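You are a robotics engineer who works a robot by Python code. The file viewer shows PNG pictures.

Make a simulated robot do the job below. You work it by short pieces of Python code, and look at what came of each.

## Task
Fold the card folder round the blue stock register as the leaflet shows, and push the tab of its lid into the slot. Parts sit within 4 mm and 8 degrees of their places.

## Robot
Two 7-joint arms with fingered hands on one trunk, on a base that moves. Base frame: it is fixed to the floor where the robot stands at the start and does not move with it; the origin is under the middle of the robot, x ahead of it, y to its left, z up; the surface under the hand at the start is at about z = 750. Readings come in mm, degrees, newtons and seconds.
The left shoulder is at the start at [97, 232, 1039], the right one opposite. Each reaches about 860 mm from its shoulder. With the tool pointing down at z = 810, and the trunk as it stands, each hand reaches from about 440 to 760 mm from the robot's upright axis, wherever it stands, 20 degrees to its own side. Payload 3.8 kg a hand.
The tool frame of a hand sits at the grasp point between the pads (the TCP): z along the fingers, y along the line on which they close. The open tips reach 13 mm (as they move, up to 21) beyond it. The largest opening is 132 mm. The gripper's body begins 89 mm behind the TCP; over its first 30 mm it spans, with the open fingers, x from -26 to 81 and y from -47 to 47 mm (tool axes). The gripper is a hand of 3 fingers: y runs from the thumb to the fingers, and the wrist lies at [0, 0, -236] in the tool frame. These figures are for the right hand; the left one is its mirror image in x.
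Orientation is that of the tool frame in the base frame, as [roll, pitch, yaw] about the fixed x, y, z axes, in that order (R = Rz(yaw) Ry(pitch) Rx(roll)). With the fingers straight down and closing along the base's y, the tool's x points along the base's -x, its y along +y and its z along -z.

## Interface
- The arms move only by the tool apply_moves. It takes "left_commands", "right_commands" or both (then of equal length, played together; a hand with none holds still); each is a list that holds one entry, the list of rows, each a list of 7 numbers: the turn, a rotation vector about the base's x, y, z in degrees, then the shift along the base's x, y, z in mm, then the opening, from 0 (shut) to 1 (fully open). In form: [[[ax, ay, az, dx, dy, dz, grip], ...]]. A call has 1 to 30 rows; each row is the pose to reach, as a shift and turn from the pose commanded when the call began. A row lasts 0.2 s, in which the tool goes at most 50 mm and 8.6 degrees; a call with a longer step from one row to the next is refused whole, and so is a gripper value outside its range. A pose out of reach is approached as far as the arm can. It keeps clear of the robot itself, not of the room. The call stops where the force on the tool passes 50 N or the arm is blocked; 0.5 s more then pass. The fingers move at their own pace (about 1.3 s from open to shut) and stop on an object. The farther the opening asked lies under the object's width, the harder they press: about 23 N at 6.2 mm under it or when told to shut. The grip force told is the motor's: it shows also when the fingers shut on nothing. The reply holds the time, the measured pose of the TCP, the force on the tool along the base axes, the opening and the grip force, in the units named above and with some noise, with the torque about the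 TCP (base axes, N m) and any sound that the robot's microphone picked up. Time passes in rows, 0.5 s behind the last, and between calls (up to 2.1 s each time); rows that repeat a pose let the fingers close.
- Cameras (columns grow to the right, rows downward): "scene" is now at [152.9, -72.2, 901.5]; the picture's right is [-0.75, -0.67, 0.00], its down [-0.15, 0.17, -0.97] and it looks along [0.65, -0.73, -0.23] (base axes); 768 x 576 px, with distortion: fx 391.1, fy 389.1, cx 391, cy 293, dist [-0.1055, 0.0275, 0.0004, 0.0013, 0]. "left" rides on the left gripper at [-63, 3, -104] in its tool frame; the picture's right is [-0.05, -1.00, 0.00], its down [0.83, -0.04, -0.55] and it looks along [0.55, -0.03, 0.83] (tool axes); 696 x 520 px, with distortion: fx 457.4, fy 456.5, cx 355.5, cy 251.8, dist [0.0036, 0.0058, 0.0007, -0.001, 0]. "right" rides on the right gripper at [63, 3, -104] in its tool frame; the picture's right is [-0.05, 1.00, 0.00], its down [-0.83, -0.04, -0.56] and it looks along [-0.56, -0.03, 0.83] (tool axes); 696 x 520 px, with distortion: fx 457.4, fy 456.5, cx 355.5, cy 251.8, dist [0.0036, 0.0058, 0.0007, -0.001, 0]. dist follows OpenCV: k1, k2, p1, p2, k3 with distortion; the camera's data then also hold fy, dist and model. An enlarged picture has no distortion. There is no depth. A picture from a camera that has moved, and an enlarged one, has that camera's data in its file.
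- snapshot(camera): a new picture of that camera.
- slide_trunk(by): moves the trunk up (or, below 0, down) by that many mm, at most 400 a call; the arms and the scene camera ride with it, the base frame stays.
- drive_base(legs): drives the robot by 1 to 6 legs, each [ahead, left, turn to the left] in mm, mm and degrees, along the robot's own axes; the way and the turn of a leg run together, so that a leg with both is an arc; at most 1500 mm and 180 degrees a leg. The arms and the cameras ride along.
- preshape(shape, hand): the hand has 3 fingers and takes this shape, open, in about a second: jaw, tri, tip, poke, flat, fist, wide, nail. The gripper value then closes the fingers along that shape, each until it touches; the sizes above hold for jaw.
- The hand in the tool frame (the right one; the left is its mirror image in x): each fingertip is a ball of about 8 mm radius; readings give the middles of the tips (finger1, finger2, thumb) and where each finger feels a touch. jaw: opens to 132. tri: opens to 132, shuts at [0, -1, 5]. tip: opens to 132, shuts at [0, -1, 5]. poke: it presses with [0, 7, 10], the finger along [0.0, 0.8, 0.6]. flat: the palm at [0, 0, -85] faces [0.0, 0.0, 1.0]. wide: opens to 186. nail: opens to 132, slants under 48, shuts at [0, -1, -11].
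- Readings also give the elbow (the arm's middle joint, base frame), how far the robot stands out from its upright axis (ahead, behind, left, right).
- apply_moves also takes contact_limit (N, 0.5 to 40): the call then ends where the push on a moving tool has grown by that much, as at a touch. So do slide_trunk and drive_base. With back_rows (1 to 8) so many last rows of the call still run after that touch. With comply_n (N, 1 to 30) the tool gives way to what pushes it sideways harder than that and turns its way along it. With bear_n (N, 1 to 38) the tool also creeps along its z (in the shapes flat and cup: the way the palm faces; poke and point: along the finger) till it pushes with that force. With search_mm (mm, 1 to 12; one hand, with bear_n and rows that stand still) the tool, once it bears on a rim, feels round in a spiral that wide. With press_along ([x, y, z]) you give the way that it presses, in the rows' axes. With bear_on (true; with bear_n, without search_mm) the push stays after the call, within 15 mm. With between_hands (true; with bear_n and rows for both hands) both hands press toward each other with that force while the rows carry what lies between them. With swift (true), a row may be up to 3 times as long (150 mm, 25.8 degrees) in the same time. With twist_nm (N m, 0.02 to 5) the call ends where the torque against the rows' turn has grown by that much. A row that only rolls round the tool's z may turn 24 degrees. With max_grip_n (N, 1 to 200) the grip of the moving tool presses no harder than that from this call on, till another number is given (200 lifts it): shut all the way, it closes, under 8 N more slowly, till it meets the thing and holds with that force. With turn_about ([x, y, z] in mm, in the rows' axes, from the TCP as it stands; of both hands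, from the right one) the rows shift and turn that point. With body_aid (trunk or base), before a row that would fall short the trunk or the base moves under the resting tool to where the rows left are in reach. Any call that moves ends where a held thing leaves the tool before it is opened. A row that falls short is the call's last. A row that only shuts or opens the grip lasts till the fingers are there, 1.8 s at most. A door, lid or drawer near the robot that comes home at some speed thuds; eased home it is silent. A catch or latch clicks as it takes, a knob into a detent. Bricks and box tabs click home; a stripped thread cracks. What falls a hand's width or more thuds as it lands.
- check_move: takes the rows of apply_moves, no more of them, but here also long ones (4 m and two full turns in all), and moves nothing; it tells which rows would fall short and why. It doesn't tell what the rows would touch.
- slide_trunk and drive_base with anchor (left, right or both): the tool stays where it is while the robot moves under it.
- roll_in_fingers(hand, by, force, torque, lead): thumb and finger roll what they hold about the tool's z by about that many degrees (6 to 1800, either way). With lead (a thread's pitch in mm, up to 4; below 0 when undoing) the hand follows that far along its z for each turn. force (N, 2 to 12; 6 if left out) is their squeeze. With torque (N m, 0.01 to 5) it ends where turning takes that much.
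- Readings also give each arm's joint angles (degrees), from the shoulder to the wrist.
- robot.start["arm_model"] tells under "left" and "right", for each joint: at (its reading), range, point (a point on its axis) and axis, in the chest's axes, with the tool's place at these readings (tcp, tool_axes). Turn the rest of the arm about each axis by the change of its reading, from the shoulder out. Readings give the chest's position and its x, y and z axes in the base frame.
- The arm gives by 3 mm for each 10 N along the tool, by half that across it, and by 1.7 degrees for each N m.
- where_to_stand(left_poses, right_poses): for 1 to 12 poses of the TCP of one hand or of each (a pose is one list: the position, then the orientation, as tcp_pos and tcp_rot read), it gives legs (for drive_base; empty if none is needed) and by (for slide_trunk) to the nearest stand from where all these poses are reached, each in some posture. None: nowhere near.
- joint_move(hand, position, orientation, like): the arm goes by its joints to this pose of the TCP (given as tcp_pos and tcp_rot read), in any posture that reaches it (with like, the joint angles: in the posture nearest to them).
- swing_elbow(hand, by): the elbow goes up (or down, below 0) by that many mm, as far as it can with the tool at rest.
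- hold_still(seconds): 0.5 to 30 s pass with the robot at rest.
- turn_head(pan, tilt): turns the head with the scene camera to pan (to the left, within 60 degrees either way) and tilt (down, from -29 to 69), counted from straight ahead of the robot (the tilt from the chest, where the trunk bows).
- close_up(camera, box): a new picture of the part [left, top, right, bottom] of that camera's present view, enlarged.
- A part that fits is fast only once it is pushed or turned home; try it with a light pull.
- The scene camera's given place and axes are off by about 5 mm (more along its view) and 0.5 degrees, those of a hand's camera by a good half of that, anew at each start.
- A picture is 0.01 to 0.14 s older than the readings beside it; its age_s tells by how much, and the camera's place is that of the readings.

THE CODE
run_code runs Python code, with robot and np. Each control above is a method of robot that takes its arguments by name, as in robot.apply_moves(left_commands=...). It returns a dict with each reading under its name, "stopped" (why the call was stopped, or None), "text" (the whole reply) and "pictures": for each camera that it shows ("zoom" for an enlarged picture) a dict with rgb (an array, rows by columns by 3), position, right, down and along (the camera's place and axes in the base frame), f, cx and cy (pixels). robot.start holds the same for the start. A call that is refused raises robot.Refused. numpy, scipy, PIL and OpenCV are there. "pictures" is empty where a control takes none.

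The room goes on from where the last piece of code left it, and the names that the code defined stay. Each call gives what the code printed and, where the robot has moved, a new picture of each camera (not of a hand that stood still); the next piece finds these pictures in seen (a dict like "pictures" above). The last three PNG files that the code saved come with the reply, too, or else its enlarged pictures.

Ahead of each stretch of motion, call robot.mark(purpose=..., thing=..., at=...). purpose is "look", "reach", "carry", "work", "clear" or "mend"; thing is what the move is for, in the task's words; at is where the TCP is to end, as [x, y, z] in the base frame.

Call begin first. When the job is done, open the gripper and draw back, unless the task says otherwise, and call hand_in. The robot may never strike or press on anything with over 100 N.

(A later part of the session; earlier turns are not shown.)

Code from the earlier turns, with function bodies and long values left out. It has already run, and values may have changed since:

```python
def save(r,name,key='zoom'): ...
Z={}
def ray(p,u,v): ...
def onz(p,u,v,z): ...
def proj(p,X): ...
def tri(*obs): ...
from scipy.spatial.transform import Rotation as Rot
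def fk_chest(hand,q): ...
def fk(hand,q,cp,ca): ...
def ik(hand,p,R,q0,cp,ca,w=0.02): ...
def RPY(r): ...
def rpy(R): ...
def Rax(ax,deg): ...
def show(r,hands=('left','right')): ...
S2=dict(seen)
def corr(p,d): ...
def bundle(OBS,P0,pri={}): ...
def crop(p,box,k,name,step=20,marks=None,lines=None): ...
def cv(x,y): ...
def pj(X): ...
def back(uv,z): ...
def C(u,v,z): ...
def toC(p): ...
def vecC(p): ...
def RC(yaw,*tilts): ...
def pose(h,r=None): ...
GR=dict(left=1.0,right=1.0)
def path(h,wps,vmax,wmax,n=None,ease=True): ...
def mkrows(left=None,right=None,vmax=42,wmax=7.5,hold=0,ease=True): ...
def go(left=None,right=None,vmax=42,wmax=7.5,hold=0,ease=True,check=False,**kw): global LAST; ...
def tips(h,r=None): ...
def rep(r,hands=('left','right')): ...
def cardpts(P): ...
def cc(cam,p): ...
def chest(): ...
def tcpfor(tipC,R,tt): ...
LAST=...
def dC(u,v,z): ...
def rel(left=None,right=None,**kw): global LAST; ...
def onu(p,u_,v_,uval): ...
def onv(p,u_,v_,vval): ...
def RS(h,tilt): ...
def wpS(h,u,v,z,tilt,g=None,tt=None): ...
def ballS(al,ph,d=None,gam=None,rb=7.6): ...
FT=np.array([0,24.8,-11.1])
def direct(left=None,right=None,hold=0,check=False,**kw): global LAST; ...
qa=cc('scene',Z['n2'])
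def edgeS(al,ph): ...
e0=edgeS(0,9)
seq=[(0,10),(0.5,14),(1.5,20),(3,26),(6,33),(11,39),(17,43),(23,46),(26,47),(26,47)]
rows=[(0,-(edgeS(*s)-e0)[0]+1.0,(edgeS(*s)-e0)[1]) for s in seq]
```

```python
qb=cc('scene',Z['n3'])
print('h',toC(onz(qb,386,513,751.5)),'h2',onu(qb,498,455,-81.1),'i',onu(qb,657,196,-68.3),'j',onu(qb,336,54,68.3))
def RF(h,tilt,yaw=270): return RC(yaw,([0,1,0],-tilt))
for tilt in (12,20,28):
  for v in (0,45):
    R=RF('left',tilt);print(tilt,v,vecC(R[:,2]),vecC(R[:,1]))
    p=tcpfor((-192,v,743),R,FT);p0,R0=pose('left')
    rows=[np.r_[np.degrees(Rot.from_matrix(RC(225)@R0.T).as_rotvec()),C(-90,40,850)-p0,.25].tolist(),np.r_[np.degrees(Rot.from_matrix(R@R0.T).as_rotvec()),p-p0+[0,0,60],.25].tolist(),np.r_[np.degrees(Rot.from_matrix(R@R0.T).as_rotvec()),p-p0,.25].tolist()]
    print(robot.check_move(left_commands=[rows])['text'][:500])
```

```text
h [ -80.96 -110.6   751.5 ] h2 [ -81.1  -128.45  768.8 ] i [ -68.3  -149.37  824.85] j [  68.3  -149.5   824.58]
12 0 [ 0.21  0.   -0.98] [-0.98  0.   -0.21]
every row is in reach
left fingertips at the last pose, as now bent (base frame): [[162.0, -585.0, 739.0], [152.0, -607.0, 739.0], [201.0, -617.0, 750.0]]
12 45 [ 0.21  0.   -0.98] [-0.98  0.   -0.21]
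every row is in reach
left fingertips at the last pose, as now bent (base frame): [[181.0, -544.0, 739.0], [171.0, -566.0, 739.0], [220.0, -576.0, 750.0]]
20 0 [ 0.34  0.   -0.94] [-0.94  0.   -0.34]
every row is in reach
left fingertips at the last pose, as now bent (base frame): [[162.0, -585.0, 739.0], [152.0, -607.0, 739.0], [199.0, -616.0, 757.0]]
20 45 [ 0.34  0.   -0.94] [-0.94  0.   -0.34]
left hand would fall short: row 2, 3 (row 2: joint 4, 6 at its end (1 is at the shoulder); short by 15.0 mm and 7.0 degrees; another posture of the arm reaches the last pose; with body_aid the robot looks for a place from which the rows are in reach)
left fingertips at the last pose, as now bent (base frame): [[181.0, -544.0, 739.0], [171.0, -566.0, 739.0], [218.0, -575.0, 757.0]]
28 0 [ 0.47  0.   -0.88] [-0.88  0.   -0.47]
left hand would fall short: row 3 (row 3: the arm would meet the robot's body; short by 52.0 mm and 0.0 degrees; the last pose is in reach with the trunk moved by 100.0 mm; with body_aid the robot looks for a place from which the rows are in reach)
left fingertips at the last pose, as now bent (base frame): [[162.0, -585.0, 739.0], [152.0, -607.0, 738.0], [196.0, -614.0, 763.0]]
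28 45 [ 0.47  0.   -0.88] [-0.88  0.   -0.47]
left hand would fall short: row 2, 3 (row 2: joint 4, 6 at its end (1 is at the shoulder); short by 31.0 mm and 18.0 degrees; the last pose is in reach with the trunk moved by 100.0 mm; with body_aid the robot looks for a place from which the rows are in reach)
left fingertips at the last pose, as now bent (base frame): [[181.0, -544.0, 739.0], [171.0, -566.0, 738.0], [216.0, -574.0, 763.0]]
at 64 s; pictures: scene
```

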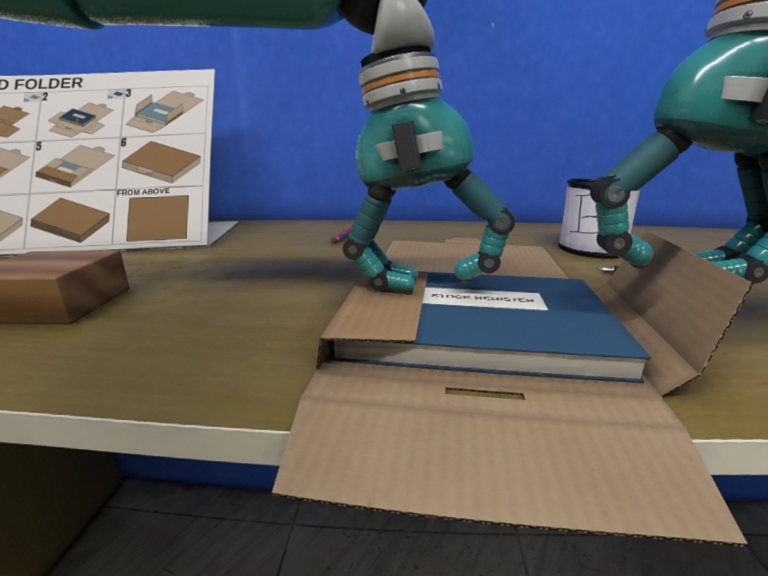

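```python
def resample(h,wps,N):
    p0,R0=pose(h);rows=path(h,wps,42,7.5,N)
    return [(p0+np.array(x[3:6]),Rot.from_rotvec(np.radians(x[:3])).as_matrix()@R0,x[6]) for x in rows]
seq=[(45,26,54),(48,26.5,53.5),(53,27,53),(59,28,52),(66,28.5,51.5),(73,29,50.5),(80,30,50),(87,32,48.5),(93,36,47),(97,43,46),(98.5,51,45),(99,59,44),(99,66,43),(99,72,42),(99,78,41.5),(99,82,41),(99,84,41),(99,85.5,41)]
N=len(seq)
WR=[wpS('right',-16+16*i/(N-1),*ballS(*s),8.3+3.7*min(1,i/8)) for i,s in enumerate(seq)]
RF20=RF('left',20);FT2=np.array([0,28.8,-11])
p0,R0=pose('left')
wl=[(p0+dC(0,6,32),R0,0.25),(C(-60,45,850),RC(212,([1,0,0],-8),([0,1,0],-5)),0.28),(C(-140,15,830),RC(245,([1,0,0],-3),([0,1,0],-12)),0.31),(tcpfor((-199,0,775),RF20,FT2),RF('left',18,266),0.33),(tcpfor((-197,0,748),RF20,FT2),RF20,0.33)]
WL=resample('left',wl,N)
direct(WL,WR,hold=1,check=True)
```

```text
every row is in reach
left fingertips at the last pose, as now bent (base frame): [[161.0, -584.0, 745.0], [151.0, -606.0, 745.0], [198.0, -615.0, 763.0]]
right fingertips at the last pose, as now bent (base frame): [[315.0, -741.0, 780.0], [294.0, -731.0, 780.0], [326.0, -691.0, 793.0]]
at 64 s; pictures: scene
```

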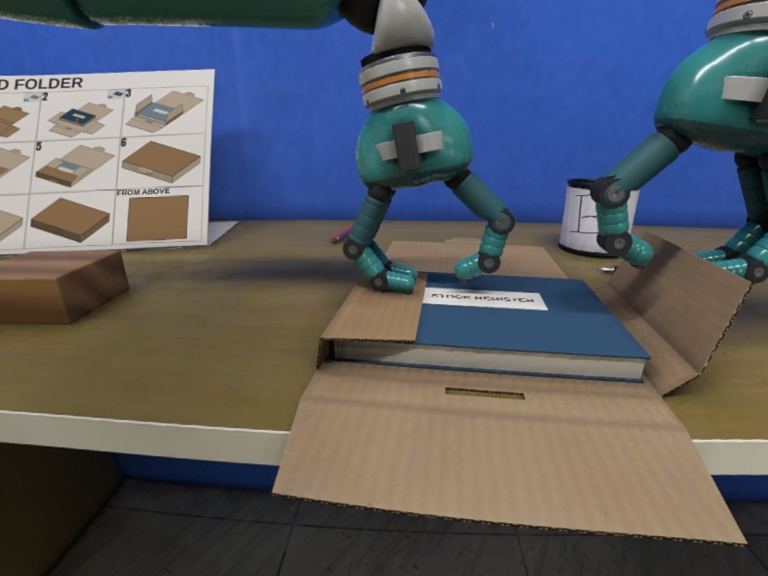

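```python
robot.mark(purpose='work',thing='right side flap',at=list(WR[-1][0]))
r=direct(WL,WR,hold=2)
Z['n2']=save(robot.close_up(camera='scene',box=[290,250,450,380]),'a.png')
Z['n3']=save(robot.close_up(camera='scene',box=[520,270,700,410]),'b.png')
```

```text
stopped: None | t 68.7
left C [-167.     0.2  742.5] rpyC [-159.7    0.2  -90.1] F_C [ 0.1 -0.6  0.8] T_C [ 0.   -0.01 -0.01] open 42.1 gf 0.1 nail
   tipsC [[-199.1, 12.4, 742.2], [-198.6, -11.9, 742.1], [-142.2, -0.2, 764.7]] tool [[-12.1, 30.3, -10.8], [12.2, 29.8, -10.6], [0.3, -30.9, -12.2]] q [117.0, 26.0, -89.0, 137.0, -116.0, 97.0, 137.0]
right C [  0.9 -37.4 776.1] rpyC [-168.3    0.3   -0.2] F_C [-0.8  0.4  2.5] T_C [-0.09 -0.01 -0.01] open 33.2 gf 0.1 nail
   tipsC [[12.4, -62.8, 781.5], [-11.3, -62.9, 781.5], [1.7, -15.4, 793.5]] tool [[11.6, 23.8, -10.5], [-12.1, 24.0, -10.4], [0.6, -25.1, -12.6]] q [107.0, 56.0, -72.0, 110.0, -90.0, 77.0, -11.0]
  > left_mean force: [-0.1, 0.0, -0.07]
  > right_mean force: [-0.89, 0.16, 2.75]
  > right_touch: [[12.0, 26.9, -4.3], [-11.5, 26.6, -3.8], -]
  > left joints allow a turn about the tool's z of: [330.0, -40.0]
  > right joints allow a turn about the tool's z of: [180.0, -160.0]
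at 69 s; pictures: scene, right, left, a.png, b.png
```

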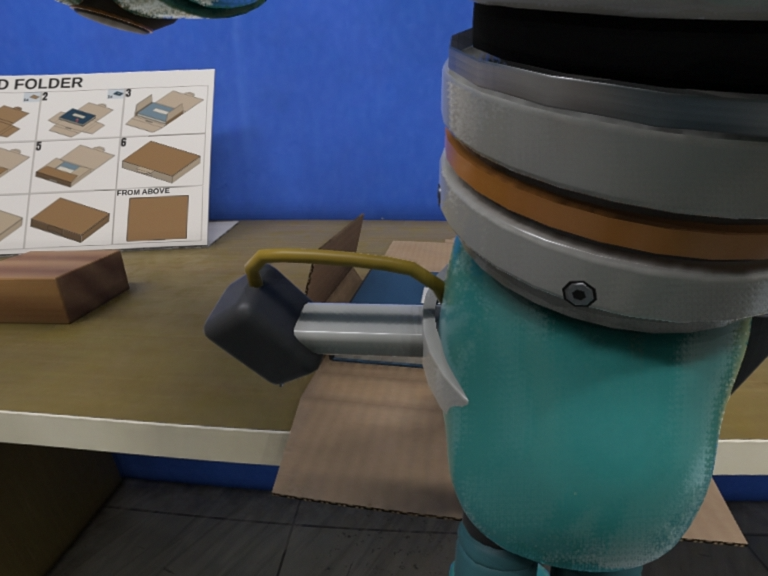

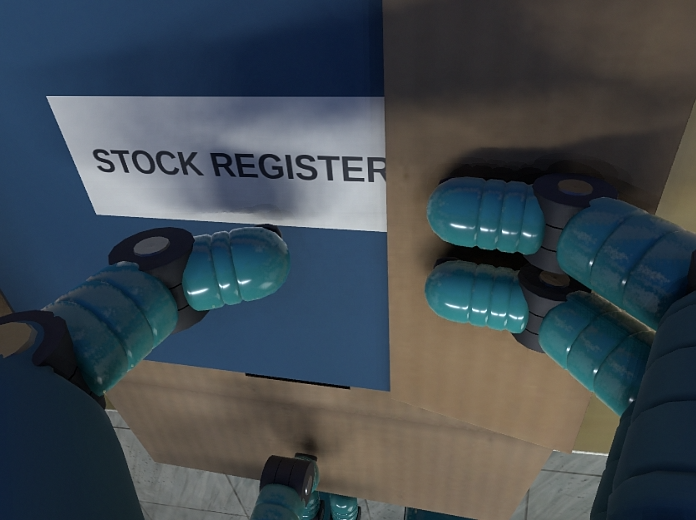

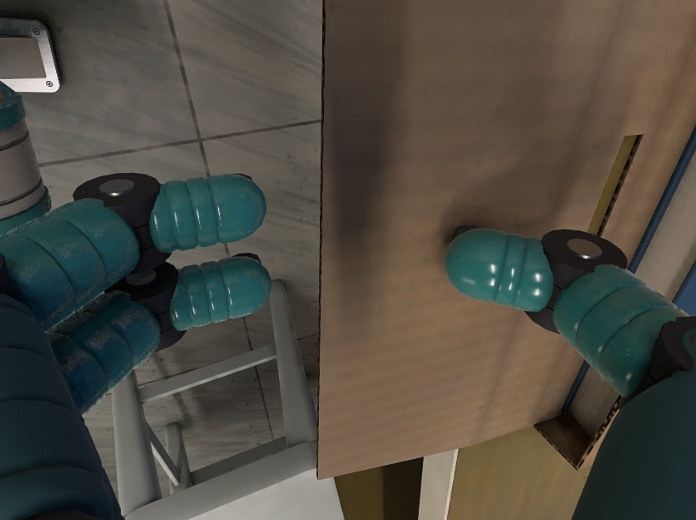

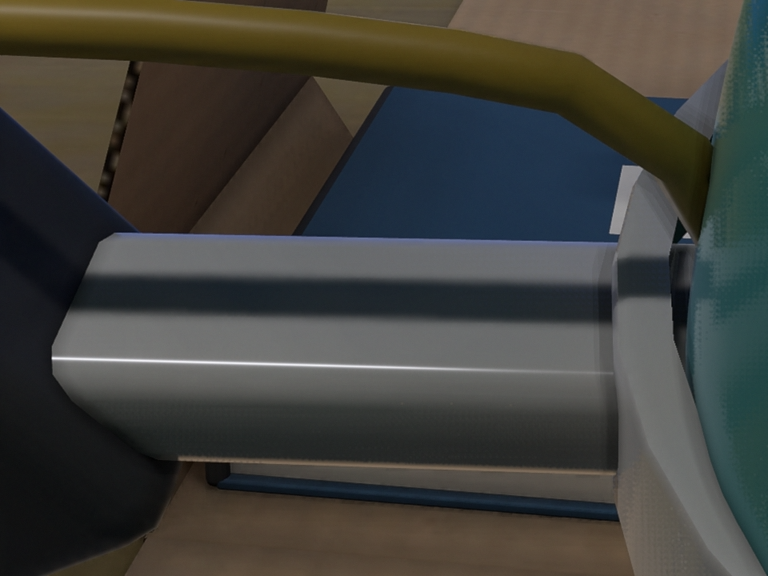

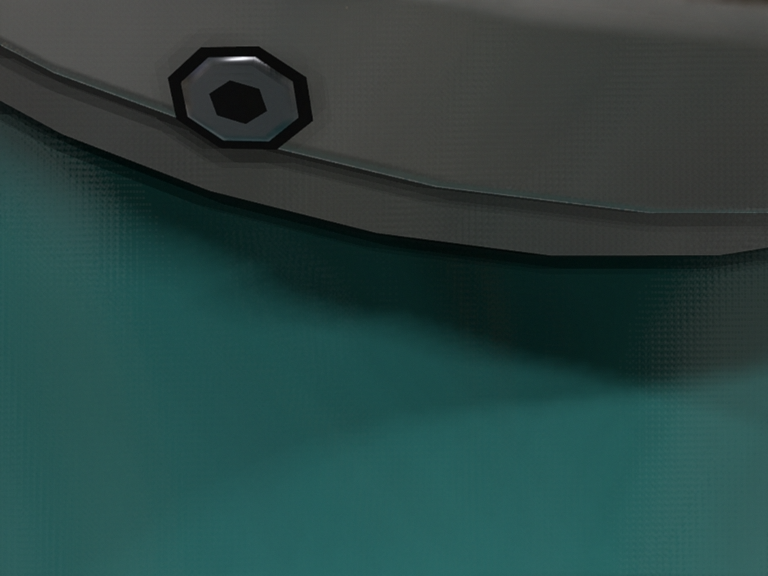

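```python
qs=cc('scene',seen['scene']);qa=cc('scene',Z['n2'])
Z['t']=save(robot.close_up(camera='scene',box=[290,200,410,310]),'a.png')
print('c',onu(qs,361,214,68.3),'hinge far',onu(qa,314,77,81.1))
ql=cc('left',seen['left']);print('right wall',onu(ql,535,425,-81.1),onu(ql,577,468,-81.1))
Z['t2']=save(robot.close_up(camera='left',box=[500,370,660,490]),'b.png')
qr=cc('right',seen['right']);print('right flap edge',toC(onz(qr,390,390,774)),toC(onz(qr,384,10,774)),'corner',toC(onz(qr,570,452,778)))
print('label',toC(onz(qr,46,96,772)),toC(onz(qr,96,214,772)))
```

```text
c [ 68.3  110.84 830.4 ] hinge far [ 81.1  123.13 772.44]
right wall [ -81.1  -107.25  753.5 ] [ -81.1  -102.85  777.16]
right flap edge [-63.21 -45.18 774.  ] [ 52.43 -45.78 774.  ] corner [ -77.28 -104.47  778.  ]
label [ 34.91  45.37 772.  ] [ -0.83  45.56 772.  ]
at 69 s; pictures: a.png, b.png
```

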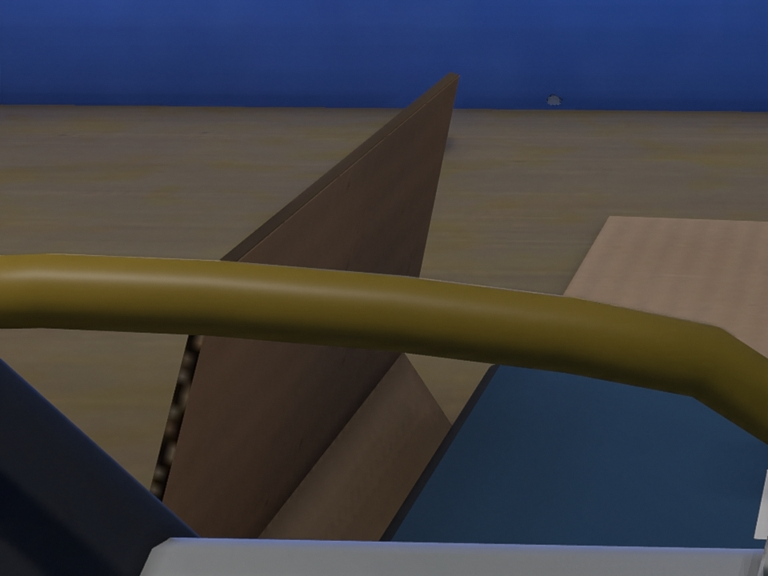

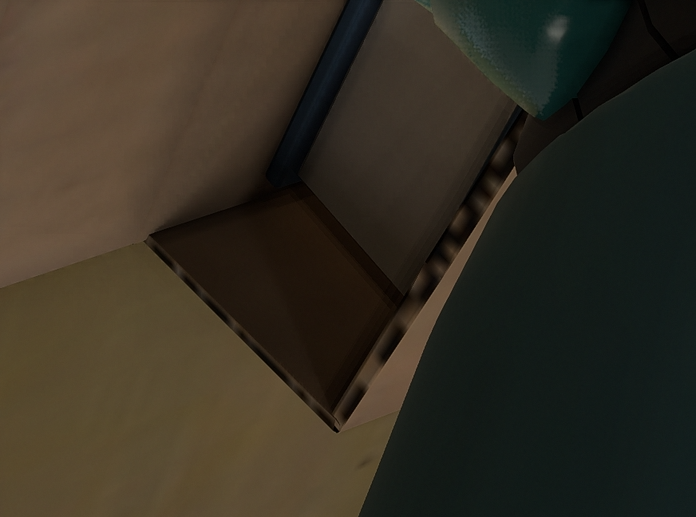

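```python
def chest_for(turn,fwd=0,left=0):
    x,y,hdg=LAST['robot x, y, heading'];o=np.array([x,y,0]);Rz=Rax([0,0,1],turn)
    cp,ca=chest();return o+Rax([0,0,1],hdg)@np.array([fwd,left,0])+Rz@(cp-o),(Rz@np.array(ca).T).T
print(toC([*LAST['robot x, y, heading'][:2],0]),LAST['robot x, y, heading'])
PR=[('span',C(35,0,784),RC(0)),('far4',C(258,-65,750),RC(90,([0,1,0],4))),('far12',C(250,-65,760),RC(90,([0,1,0],12))),('up',C(70,-65,930),RC(90,([0,1,0],12))),('closed',C(-70,-65,785),RC(90,([0,1,0],12))),('poke',C(-130,0,785),RC(90))]
PL=[('lflap',C(125,125,815)*0+C(-25,130,815),RC(180,([1,0,0],-60))),('under',C(-165,85,738),RC(180,([1,0,0],-60))),('top',C(-100,85,835),RC(180,([1,0,0],-60))),('hold',C(-50,92,795),RC(180,([1,0,0],-60))),('poke',C(-130,0,785),RC(90))]
for turn,fwd in ((0,0),(15,0),(20,0),(15,25)):
    print('turn',turn,fwd)
    for h,PP,q0 in(('right',PR,LAST['right_joint angles']),('left',PL,[100,72,-72,109,-86,60,-20])):
        q=np.array(q0,float)
        for n,p,R in PP:
            if n=='poke': q=np.array([115,45,-80,115,-90,85,-80.])
            q,er,el=ik(h,p,R,q,*chest_for(turn,fwd));print('  ',h,n,q.round(0),round(er,1),toC(el).round(0))
```

```text
[-472.48    3.79    0.  ] [-94.6, -473.0, -25.0]
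turn 0 0
   right span [118.  42. -81.  93. -87.  84. -13.] 0.0 [ -59. -282. 1049.]
   right far4 [ 118.   17.  -85.   11.  -81.   82. -160.] 32.4 [ -64. -149. 1010.]
   right far12 [ 119.   18.  -88.   11.  -75.   86. -161.] 47.6 [ -63. -151. 1016.]
   right up [ 139.   47.  -95.   72.  -57.   95. -127.] 0.0 [ -83. -286. 1158.]
   right closed [ 128.   55.  -97.  113.  -70.   73. -101.] 0.0 [ -84. -342. 1108.]
   right poke [120.  43. -82. 126. -89.  82. -71.] 0.0 [ -61. -288. 1062.]
   left lflap [ 62.  81. -39. 115. -49.  47. -67.] 0.0 [-245.  534.  968.]
   left under [ 45.  81. -46. 137. -76.  26. -54.] 0.1 [-293.  547.  939.]
   left top [ 56.  82. -34. 133. -63.  38. -47.] 0.0 [-261.  541.  969.]
   left hold [ 58.  74. -37. 120. -62.  44. -56.] 0.0 [-244.  523.  930.]
   left poke [121.  40. -82. 123. -89.  82. -71.] 0.0 [ -61.  288. 1062.]
turn 15 0
   right span [112.  64. -79. 110. -88.  83.  -4.] 0.0 [ -14. -293. 1055.]
   right far4 [ 111.   43.  -79.   33.  -84.   88. -151.] 0.1 [   2. -185. 1014.]
   right far12 [ 114.   34.  -82.   11.  -79.   95. -162.] 7.8 [  -4. -129. 1012.]
   right up [ 135.   72.  -91.   92.  -60.   96. -117.] 0.0 [ -43. -316. 1148.]
   right closed [122.  77. -94. 128. -74.  73. -93.] 0.0 [ -46. -350. 1102.]
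   right poke [115.  60. -80. 139. -91.  82. -60.] 0.1 [  -8. -270. 1062.]
   left lflap [ 81.  58. -49. 101. -58.  58. -63.] 0.0 [-268.  508.  920.]
   left under [ 65.  63. -56. 126. -77.  40. -53.] 0.0 [-338.  532.  885.]
   left top [ 78.  61. -50. 121. -67.  49. -46.] 0.0 [-286.  522.  925.]
   left hold [ 78.  55. -51. 107. -65.  53. -57.] 0.0 [-269.  500.  900.]
   left poke [125.  24. -82. 109. -88.  83. -83.] 0.0 [-124.  297. 1059.]
turn 20 0
   right span [110.  72. -78. 115. -88.  83.  -2.] 0.0 [  -3. -294. 1058.]
   right far4 [ 108.   56.  -78.   47.  -83.   86. -144.] 0.1 [  17. -214. 1019.]
   right far12 [ 111.   47.  -82.   28.  -77.   95. -155.] 0.1 [  19. -165. 1018.]
   right up [ 133.   81.  -89.   97.  -61.   97. -115.] 0.0 [ -34. -321. 1142.]
   right closed [119.  85. -93. 132. -75.  73. -91.] 0.0 [ -38. -351. 1101.]
   right poke [112.  66. -78. 144. -91.  83. -57.] 0.1 [   7. -263. 1057.]
   left lflap [ 85.  50. -52.  95. -59.  61. -63.] 0.0 [-277.  495.  914.]
   left under [ 69.  57. -58. 122. -77.  44. -54.] 0.0 [-352.  522.  873.]
   left top [ 83.  54. -52. 116. -67.  52. -48.] 0.0 [-297.  512.  917.]
   left hold [ 82.  48. -53. 102. -65.  56. -58.] 0.0 [-279.  488.  895.]
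   left poke [126.  19. -82. 105. -88.  83. -87.] 0.0 [-146.  296. 1058.]
turn 15 25
   right span [112.  65. -79. 115. -88.  83.   1.] 0.0 [  10. -296. 1056.]
   right far4 [ 110.   51.  -79.   50.  -84.   86. -141.] 0.1 [  26. -227. 1020.]
   right far12 [ 113.   44.  -83.   34.  -76.   94. -150.] 0.0 [  27. -186. 1021.]
   right up [ 134.   75.  -89.   98.  -60.   95. -113.] 0.0 [ -23. -327. 1147.]
   right closed [121.  78. -93. 133. -76.  73. -88.] 0.0 [ -22. -352. 1099.]
   right poke [115.  58. -80. 143. -91.  83. -54.] 0.1 [  21. -256. 1057.]
   left lflap [ 79.  61. -49. 107. -58.  55. -61.] 0.0 [-259.  521.  924.]
   left under [ 62.  65. -56. 131. -81.  38. -50.] 0.0 [-328.  538.  886.]
   left top [ 76.  63. -48. 126. -69.  47. -43.] 0.0 [-275.  530.  924.]
   left hold [ 75.  57. -50. 113. -67.  51. -54.] 0.0 [-260.  510.  898.]
   left poke [125.  24. -82. 114. -88.  82. -78.] 0.0 [ -99.  295. 1060.]
at 69 s; pictures: none, as the robot has not moved
```

```python
print('tin',toC(onz(cc('scene',S2['scene']),594,254,750.4)),toC(onz(cc('scene',S2['scene']),559,246,750.4)),toC(onz(cc('right',S2['right']),545,411,750.4)))
robot.mark(purpose='mend',thing='left side flap',at=list(C(-25,140,822)))
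r=go(left=[(C(-160,10,800),RC(255,([0,1,0],-12)),0.5),(C(-135,35,850),RC(225,([1,0,0],-10)),0.9)])
LAST=robot.drive_base(legs=[[0,0,20]],anchor='right');rep(LAST);print(LAST['robot x, y, heading'])
LAST=robot.turn_head(pan=-24,tilt=22);print(LAST['head pan, tilt'])
```

```text
tin [ 240.61 -171.05  750.4 ] [ 275.92 -132.65  750.4 ] [ 236.9  -186.49  750.4 ]
stopped: None | t 71.0
left C [-133.9   34.9  850. ] rpyC [-172.9   -7.1 -135.3] F_C [-0.1  0.2  0.4] T_C [-0.02 -0.01 -0.01] open 116.1 gf 0.1 nail
   tipsC [[-173.8, 88.9, 835.3], [-190.1, 71.9, 837.7], [-84.9, -13.3, 854.4]] tool [[-11.4, 67.6, 5.1], [12.3, 67.0, 5.7], [-0.4, -68.8, 4.1]] q [118.0, 55.0, -68.0, 134.0, -83.0, 82.0, 61.0]
  > right_touch: [[12.1, 26.8, -3.0], [-11.5, 26.9, -2.7], -]
  > left joints allow a turn about the tool's z of: [230.0, -110.0]
stopped: None | t 74.3
left C [-162.4  149.5  849.1] rpyC [-172.9   -6.9 -115.2] F_C [ 0.4 -0.3 -0.2] T_C [-0.03  0.01  0.01] open 118.2 gf 0.0 nail
   tipsC [[-218.4, 186.6, 834.4], [-227.8, 164.9, 836.7], [-99.7, 120.5, 853.9]] tool [[-11.4, 67.6, 5.1], [12.3, 67.0, 5.7], [0.1, -69.1, 3.7]] q [118.0, 55.0, -69.0, 134.0, -84.0, 82.0, 61.0]
right C [ -0.1 -39.1 777.4] rpyC [-168.5    0.2    0. ] F_C [-0.2  0.9  3.9] T_C [-0.08 -0.   -0.06] open 33.2 gf 0.1 nail
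   tipsC [[11.3, -65.4, 782.8], [-11.9, -66.0, 783.5], [0.6, -17.0, 794.7]] tool [[11.4, 24.7, -10.6], [-11.8, 25.2, -11.3], [0.6, -25.1, -12.6]] q [97.0, 87.0, -70.0, 129.0, -89.0, 69.0, -4.0]
  > right_touch: [[11.8, 26.8, -2.6], [-11.3, 27.7, -2.0], -]
[-93.7, -470.1, -5.0]
[-24.0, 22.0]
at 76 s; pictures: scene, left
```

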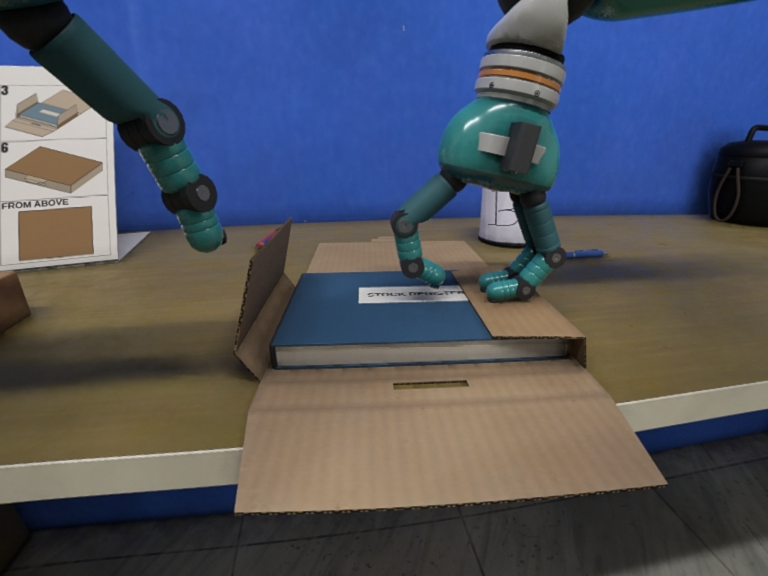

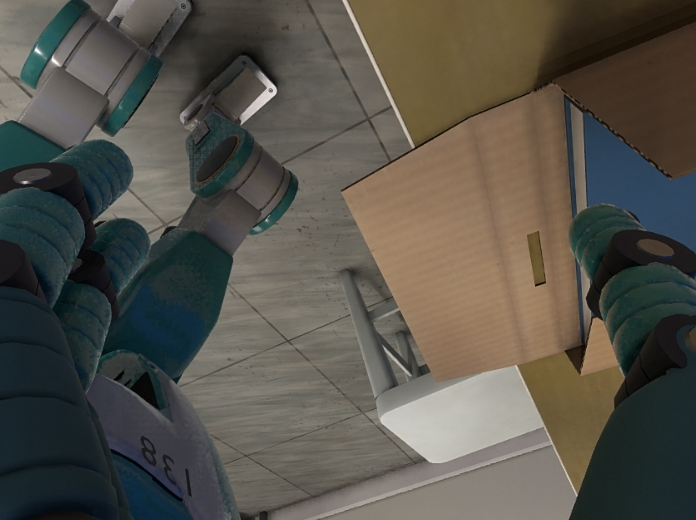

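```python
Z['t']=robot.close_up(camera='scene',box=[220,200,680,530])['pictures']['zoom']
qs=cc('scene',seen['scene'])
print('FL',toC(onz(qs,235,513,751.9)),'FR',toC(onz(qs,667,484,751.9)),'b',toC(onz(qs,259,380,751.9)),'h',toC(onz(qs,585,368,751.9)),'slot',toC(onz(qs,393,384,751.9)),toC(onz(qs,467,381,751.9)))
JT=np.array([0,8,5.])
R60=RC(180,([1,0,0],-60))
def wpJ(u,v,z,R=R60,g=0.0): return (tcpfor((u,v,z),R,JT),R,g)
LAST=robot.preshape(shape='jaw',hand='left');GR['left']=1.0
wl=[(C(-110,175,850),RC(215,([1,0,0],-30)),0.3),wpJ(-40,160,822),wpJ(-25,143,811)]
go(left=wl,check=True)
```

```text
FL [-179.83   98.6   751.9 ] FR [-180.07  -97.63  751.9 ] b [-78.59 111.91 751.9 ] h [ -79.91 -109.88  751.9 ] slot [-87.64  24.33 751.9 ] [-87.82 -23.81 751.9 ]
14 rows: every row is in reach
left fingertips at the last pose, as now bent (base frame): [[393.0, -512.0, 755.0], [371.0, -502.0, 755.0], [350.0, -574.0, 884.0]]
at 77 s; pictures: scene, left, 118_zoom.png
```

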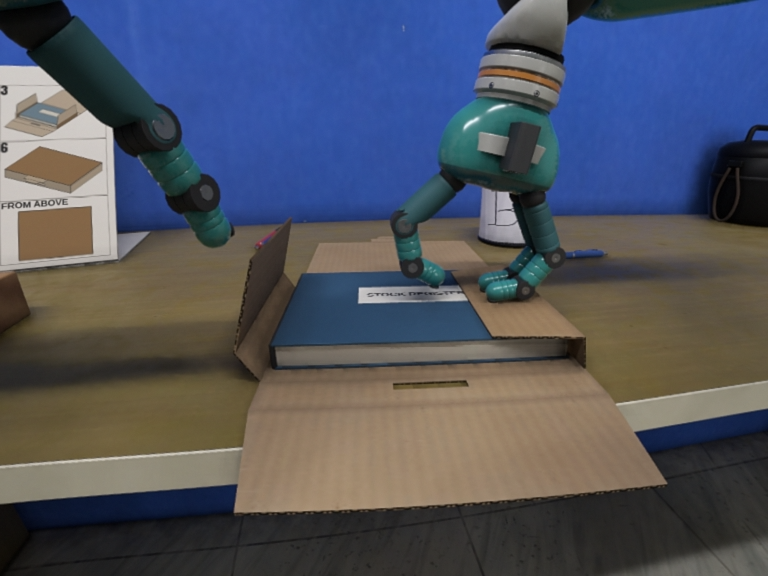

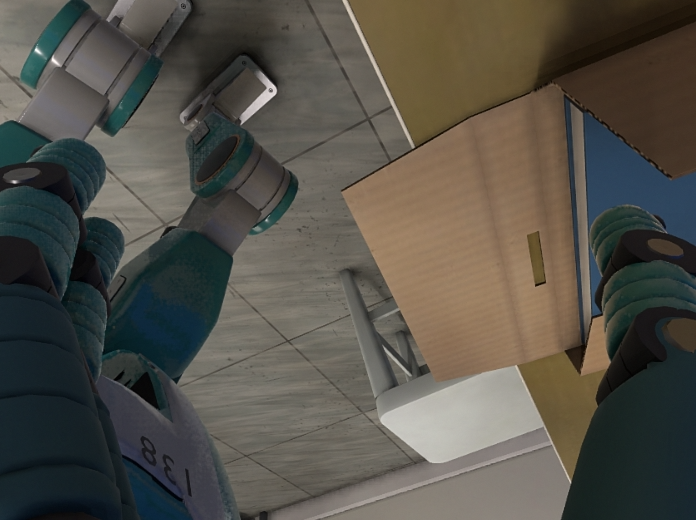

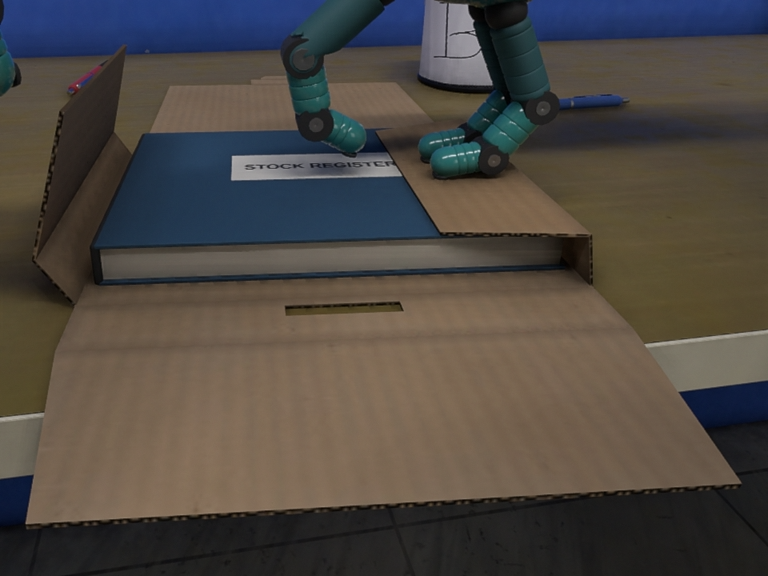

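```python
r=go(left=wl)
Z['t']=save(robot.close_up(camera='scene',box=[60,170,360,395]),'a.png')
```

```text
stopped: None | t 79.8
left C [-27.7 141.7 821.6] rpyC [-120.2    0.   179.8] F_C [-0.5 -0.1 -0.3] T_C [-0.04 -0.02  0.  ] open 0.1 gf 22.6 jaw
   tipsC [[-15.5, 138.7, 818.0], [-39.4, 140.0, 817.6], [-27.6, 136.4, 825.5]] tool [[-12.2, 1.6, 4.4], [11.7, 2.6, 3.5], [-0.1, -6.0, 2.6]] q [83.0, 51.0, -48.0, 96.0, -60.0, 64.0, -63.0]
  > right_touch: [[11.9, 26.5, -3.0], -, -]
  > left joints allow a turn about the tool's z of: [110.0, -310.0]
at 80 s; pictures: scene, left, a.png
```

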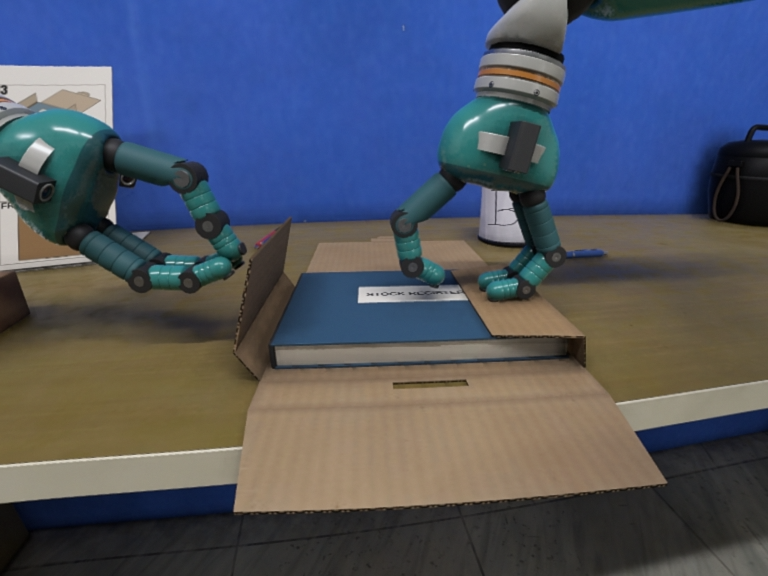

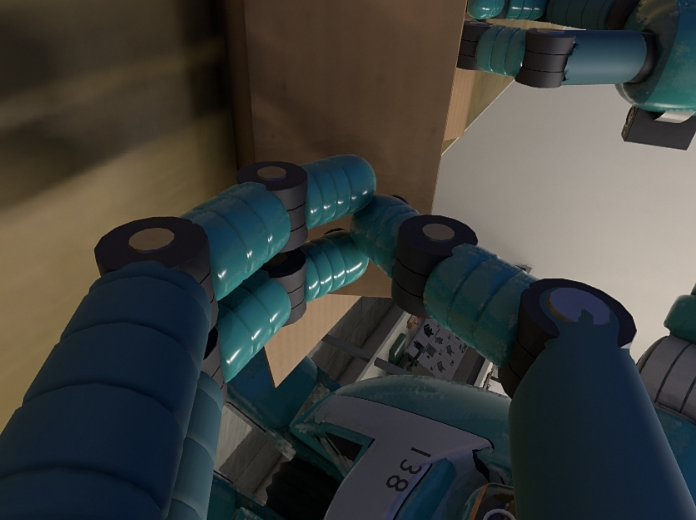

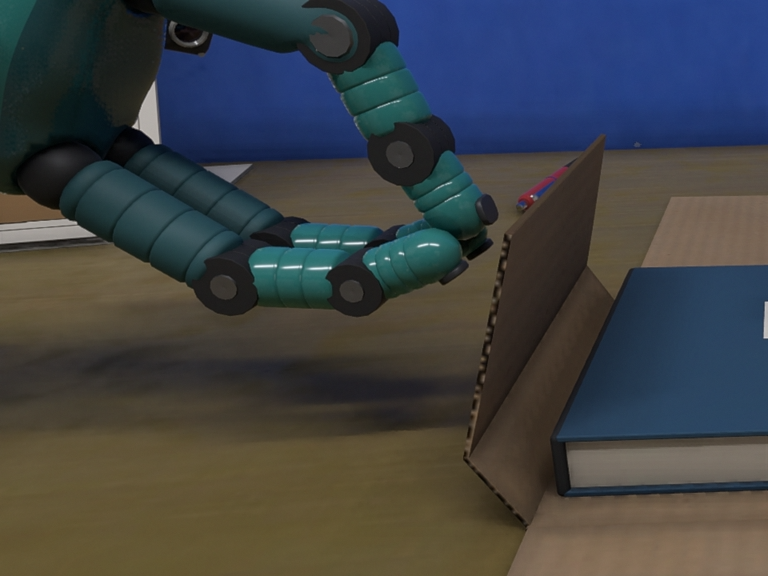

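```python
JT=np.array([0,2,4.])
seq=[(58,42,42,58),(64,45,41,56),(73,50,40,53),(82,56,40,50),(89,62,40,46),(93,69,40,42),(95,76,40,39),(96,82,40,36),(96,86,40,35),(96,88,40,35)]
WL=[wpJ(-27,*ballS(a,f,d,rb=9.3 if i<7 else 8.5),R=RC(180,([1,0,0],-t))) for i,(a,f,d,t) in enumerate(seq)]
print([toC(w[0]).round(0) for w in WL])
robot.mark(purpose='mend',thing='left side flap',at=list(WL[-1][0]))
r=direct(WL,None,hold=2)
Z['t']=save(robot.close_up(camera='scene',box=[200,190,480,400]),'a.png')
```

```text
[array([-27., 129., 820.]), array([-27., 120., 821.]), array([-27., 107., 819.]), array([-27.,  93., 815.]), array([-27.,  82., 810.]), array([-27.,  75., 803.]), array([-27.,  71., 798.]), array([-27.,  69., 792.]), array([-27.,  68., 789.]), array([-27.,  68., 788.])]
stopped: None | t 82.3
left C [-25.9  69.1 789.7] rpyC [-144.8   -0.3  179.9] F_C [-0.6 -0.4  2.6] T_C [ 0.04 -0.    0.  ] open 0.1 gf 22.9 jaw
   tipsC [[-14.7, 68.4, 787.4], [-37.5, 67.3, 787.1], [-25.5, 65.3, 790.2]] tool [[-11.2, 0.7, 2.2], [11.6, 0.0, 3.3], [-0.4, -3.5, 1.8]] q [102.0, 41.0, -66.0, 99.0, -81.0, 64.0, -35.0]
  > left_mean force: [0.48, 0.14, 2.21]
  > left_touch: [[-11.6, 22.7, -2.8], [10.4, 22.8, -3.2], -]
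  > right_mean force: [-0.14, -0.58, 0.77]
  > right_touch: [[11.7, 26.1, -2.0], -, -]
  > left joints allow a turn about the tool's z of: [130.0, -210.0]
at 82 s; pictures: scene, left, a.png
```

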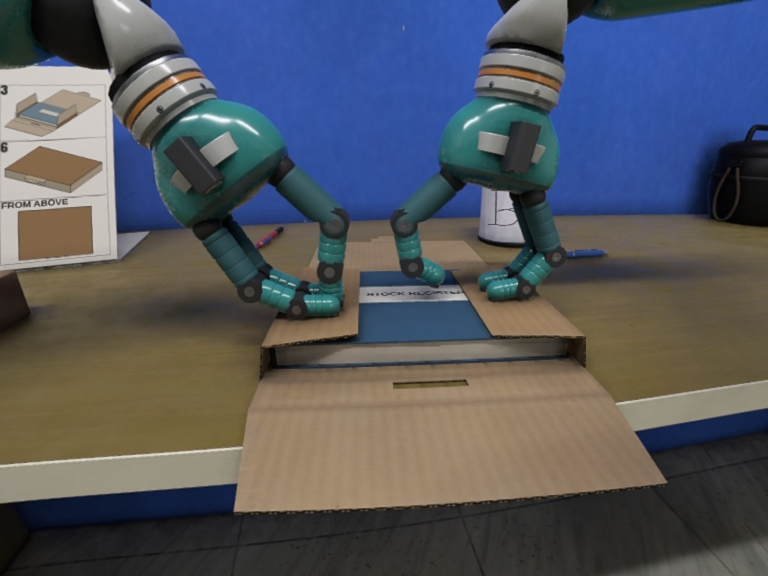

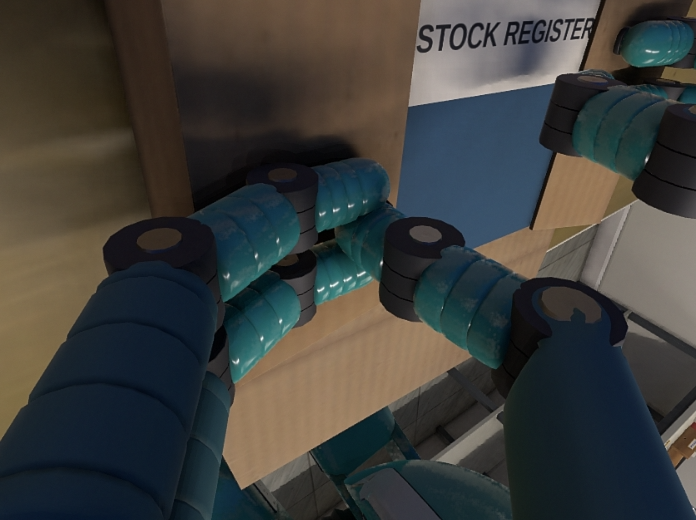

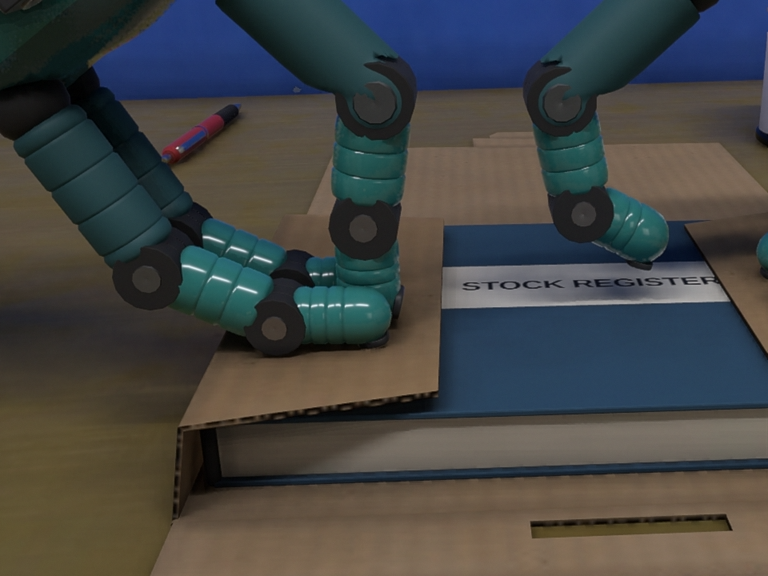

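```python
def tipmodel(g): return np.array([0,8.3+66*g,np.interp(g,[0,.34,.43,1],[-11,-11,5,5])])
seq=[(8,.25,11.5,783.5),(20,.30,11.5,784),(30,.36,11.5,785),(35,.43,11,785.5),(35,.52,10,785.5),(35,.62,9,785),(35,.72,8,784.5),(35,.81,7,784.5),(35,.875,6,784.5),(35,.875,3.5,784),(35,.875,1,783.5),(35,.875,-0.3,783.2)]
WR=[wpS('right',u,66,z,t,g,tipmodel(g)) for u,g,t,z in seq]
robot.mark(purpose='work',thing='both side flaps',at=list(WR[-1][0]))
r=direct(None,WR,hold=2)
Z['t']=save(robot.close_up(camera='scene',box=[240,210,620,400]),'a.png')
```

```text
stopped: None | t 85.6
right C [ 35.7   1.6 790.6] rpyC [179.9  -0.1   0. ] F_C [ 0.  -1.2  5.8] T_C [ 0.21 -0.01 -0.03] open 111.4 gf 3.6 nail
   tipsC [[47.7, -58.8, 783.4], [24.0, -56.6, 782.4], [36.1, 59.4, 783.7]] tool [[12.0, 60.4, 7.3], [-11.7, 58.1, 8.3], [0.4, -57.8, 6.8]] q [106.0, 71.0, -72.0, 115.0, -89.0, 86.0, -1.0]
  > left_mean force: [-0.11, 0.1, 0.23]
  > right_mean force: [-0.16, -0.22, 4.98]
  > right_touch: [[10.5, 65.5, 15.0], [-12.7, 62.0, 15.2], [-0.8, -63.2, 15.4]]
  > right joints allow a turn about the tool's z of: [170.0, -170.0]
at 86 s; pictures: scene, right, a.png
```

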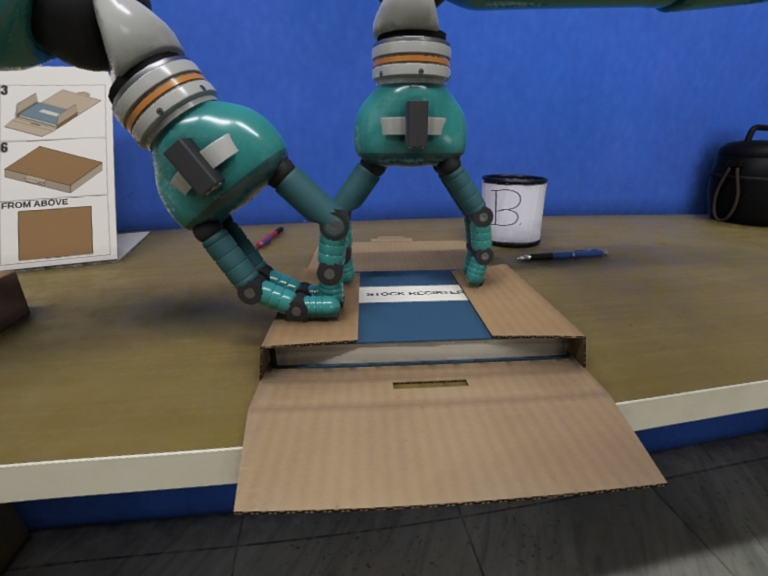

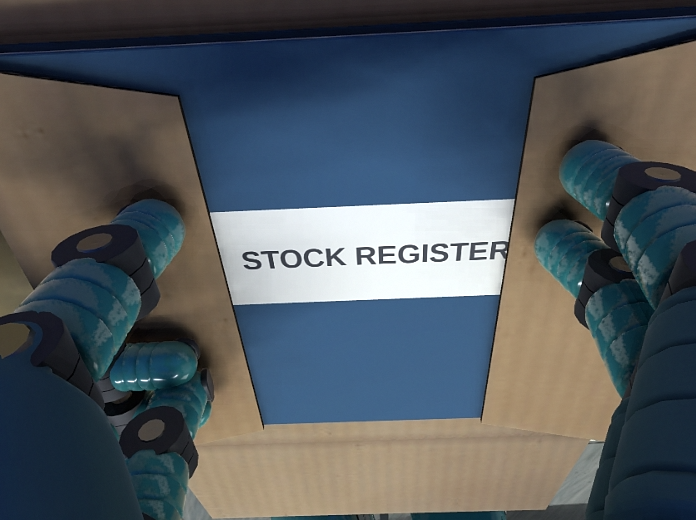

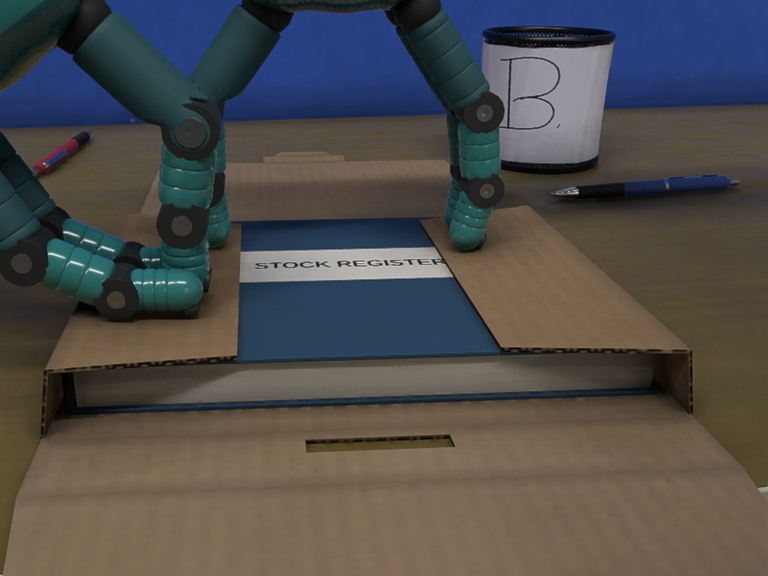

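```python
Z['wl']=save(robot.close_up(camera='scene',box=[245,330,325,390]),'a.png')
Z['wr']=save(robot.close_up(camera='scene',box=[525,320,605,380]),'b.png')
qr=cc('right',seen['right'])
for n,uv in dict(lf=(178,96),ln=(264,426),rf=(535,77),rn=(481,419)).items(): print(n,toC(onz(qr,*uv,774.5)))
```

```text
lf [ 69.33  43.87 774.5 ]
ln [-63.38  43.86 774.5 ]
rf [ 69.29 -44.75 774.5 ]
rn [-63.67 -44.56 774.5 ]
at 86 s; pictures: a.png, b.png
```

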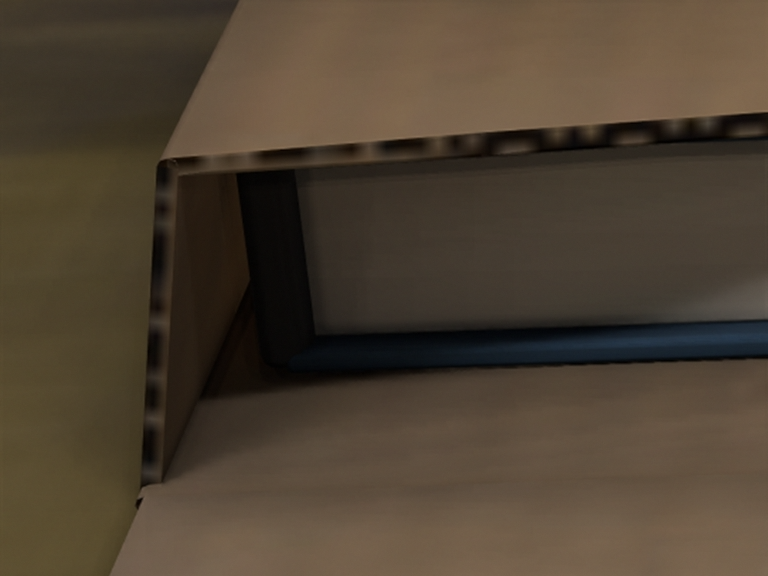

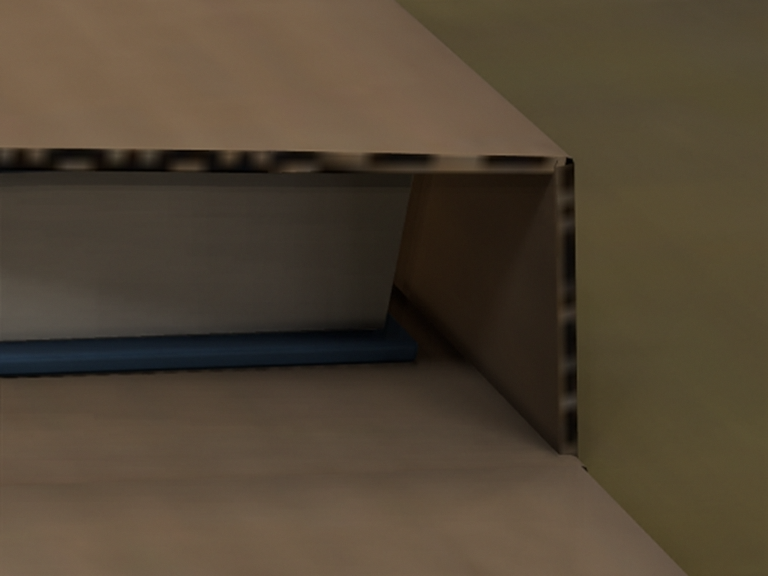

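```python
qa,qb=cc('scene',Z['wl']),cc('scene',Z['wr'])
for q,b,t in((qa,(152,483),(168,168)),(qb,(569,454),(565,165))):
    B,T=onu(q,*b,-80.6),onu(q,*t,-80.6);print(B,T,np.degrees(np.arctan2(abs(B[1])-abs(T[1]),T[2]-B[2])))
print('book',toC(onz(qa,263,368,752)),toC(onz(qb,418,360,752)),'card',toC(onz(qa,142,492,751.9)),toC(onz(qb,582,460,751.9)))
```

```text
[-80.6  110.27 752.31] [-80.6  106.13 777.06] 9.501575433581355
[ -80.6  -109.48  751.85] [ -80.6  -104.37  776.62] 11.670052471788338
book [-66.02 105.92 752.  ] [ -67.14 -104.62  752.  ] card [-81.04 110.9  751.9 ] [ -81.52 -109.97  751.9 ]
at 86 s; pictures: none, as the robot has not moved
```

```python
TH=np.array([0,-1,0.])
def RT(tilt,yaw=270): return RC(yaw,([1,0,0],-tilt))
def thumbtip(g): return np.array([0,-(9+66*g),4])
def wpT(u,v,z,R,g): return (tcpfor((u,v,z),R,thumbtip(g)),R,g)
robot.mark(purpose='reach',thing='front flap',at=list(wpT(-165,125,745,RT(58),0.5)[0]))
p0,R0=pose('left')
wl=[(p0+dC(0,12,18),R0,0.05),(C(-110,125,825),RC(215,([1,0,0],-45)),0.3),wpT(-160,125,785,RT(56,262),0.5),wpT(-166,125,748,RT(58),0.5),wpT(-166,112,738,RT(58),0.5)]
go(left=wl,check=True)
```

```text
16 rows: every row is in reach
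left fingertips at the last pose, as now bent (base frame): [[195.0, -480.0, 728.0], [190.0, -491.0, 748.0], [195.0, -486.0, 739.0]]
at 86 s; pictures: scene
```

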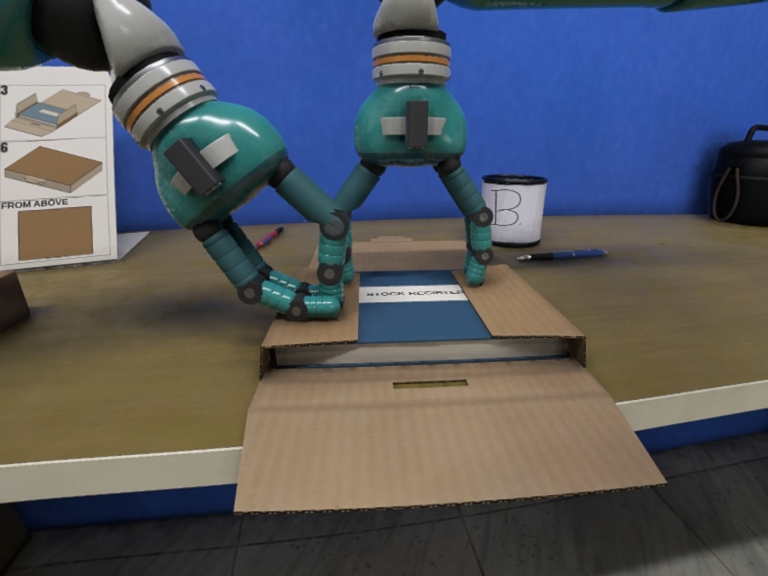

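```python
G=0.7
wl=[(p0+dC(0,12,18),R0,0.05),(C(-120,130,825),RC(215,([1,0,0],-42)),0.35),wpT(-165,125,785,RT(48,262),G),wpT(-171,120,748,RT(50),G),wpT(-171,112,733,RT(50),G)]
N=16
WL=resample('left',wl,N);pr,Rr=pose('right')
WR=[(pr,Rr,0.875 if i<3 else min(0.94,0.875+0.033*(i-2))) for i in range(N)]
direct(WL,WR,check=True)
r=direct(WL,WR,hold=1)
def walls():
    Z['wl']=save(robot.close_up(camera='scene',box=[245,330,325,390]),'a.png')
    Z['wr']=save(robot.close_up(camera='scene',box=[525,320,605,380]),'b.png')
walls()
```

```text
every row is in reach
left fingertips at the last pose, as now bent (base frame): [[179.0, -471.0, 724.0], [172.0, -485.0, 742.0], [179.0, -478.0, 734.0]]
right fingertips at the last pose, as now bent (base frame): [[349.0, -752.0, 781.0], [328.0, -740.0, 782.0], [389.0, -638.0, 782.0]]
stopped: None | t 89.7
left C [-226.2  117.2  734.9] rpyC [179.9 -49.7 -90. ] F_C [-0.4  0.3 -0.8] T_C [ 0.03  0.   -0.03] open 89.3 gf 0.2 jaw
   tipsC [[-280.7, 121.5, 722.6], [-280.4, 105.6, 740.6], [-171.3, 114.0, 732.7]] tool [[-12.2, 54.4, 4.8], [11.9, 54.1, 5.3], [0.4, -55.0, 3.8]] q [77.0, 70.0, -71.0, 137.0, -89.0, 38.0, 51.0]
right C [ 36.3   1.1 789.3] rpyC [179.6  -0.1   0. ] F_C [-0.4 -1.3  3.4] T_C [0.08 0.03 0.  ] open 124.8 gf 0.3 nail
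   tipsC [[48.2, -69.2, 784.8], [23.9, -68.9, 784.9], [35.6, 72.5, 784.0]] tool [[11.9, 70.2, 5.0], [-12.4, 69.9, 4.9], [-0.7, -71.5, 4.8]] q [106.0, 71.0, -72.0, 115.0, -89.0, 86.0, -1.0]
  > right_touch: [[10.7, 70.7, 13.3], -, [-1.7, -75.7, 12.2]]
  > left joints allow a turn about the tool's z of: [220.0, -120.0]
  > right joints allow a turn about the tool's z of: [170.0, -170.0]
at 90 s; pictures: scene, right, left, a.png, b.png
```

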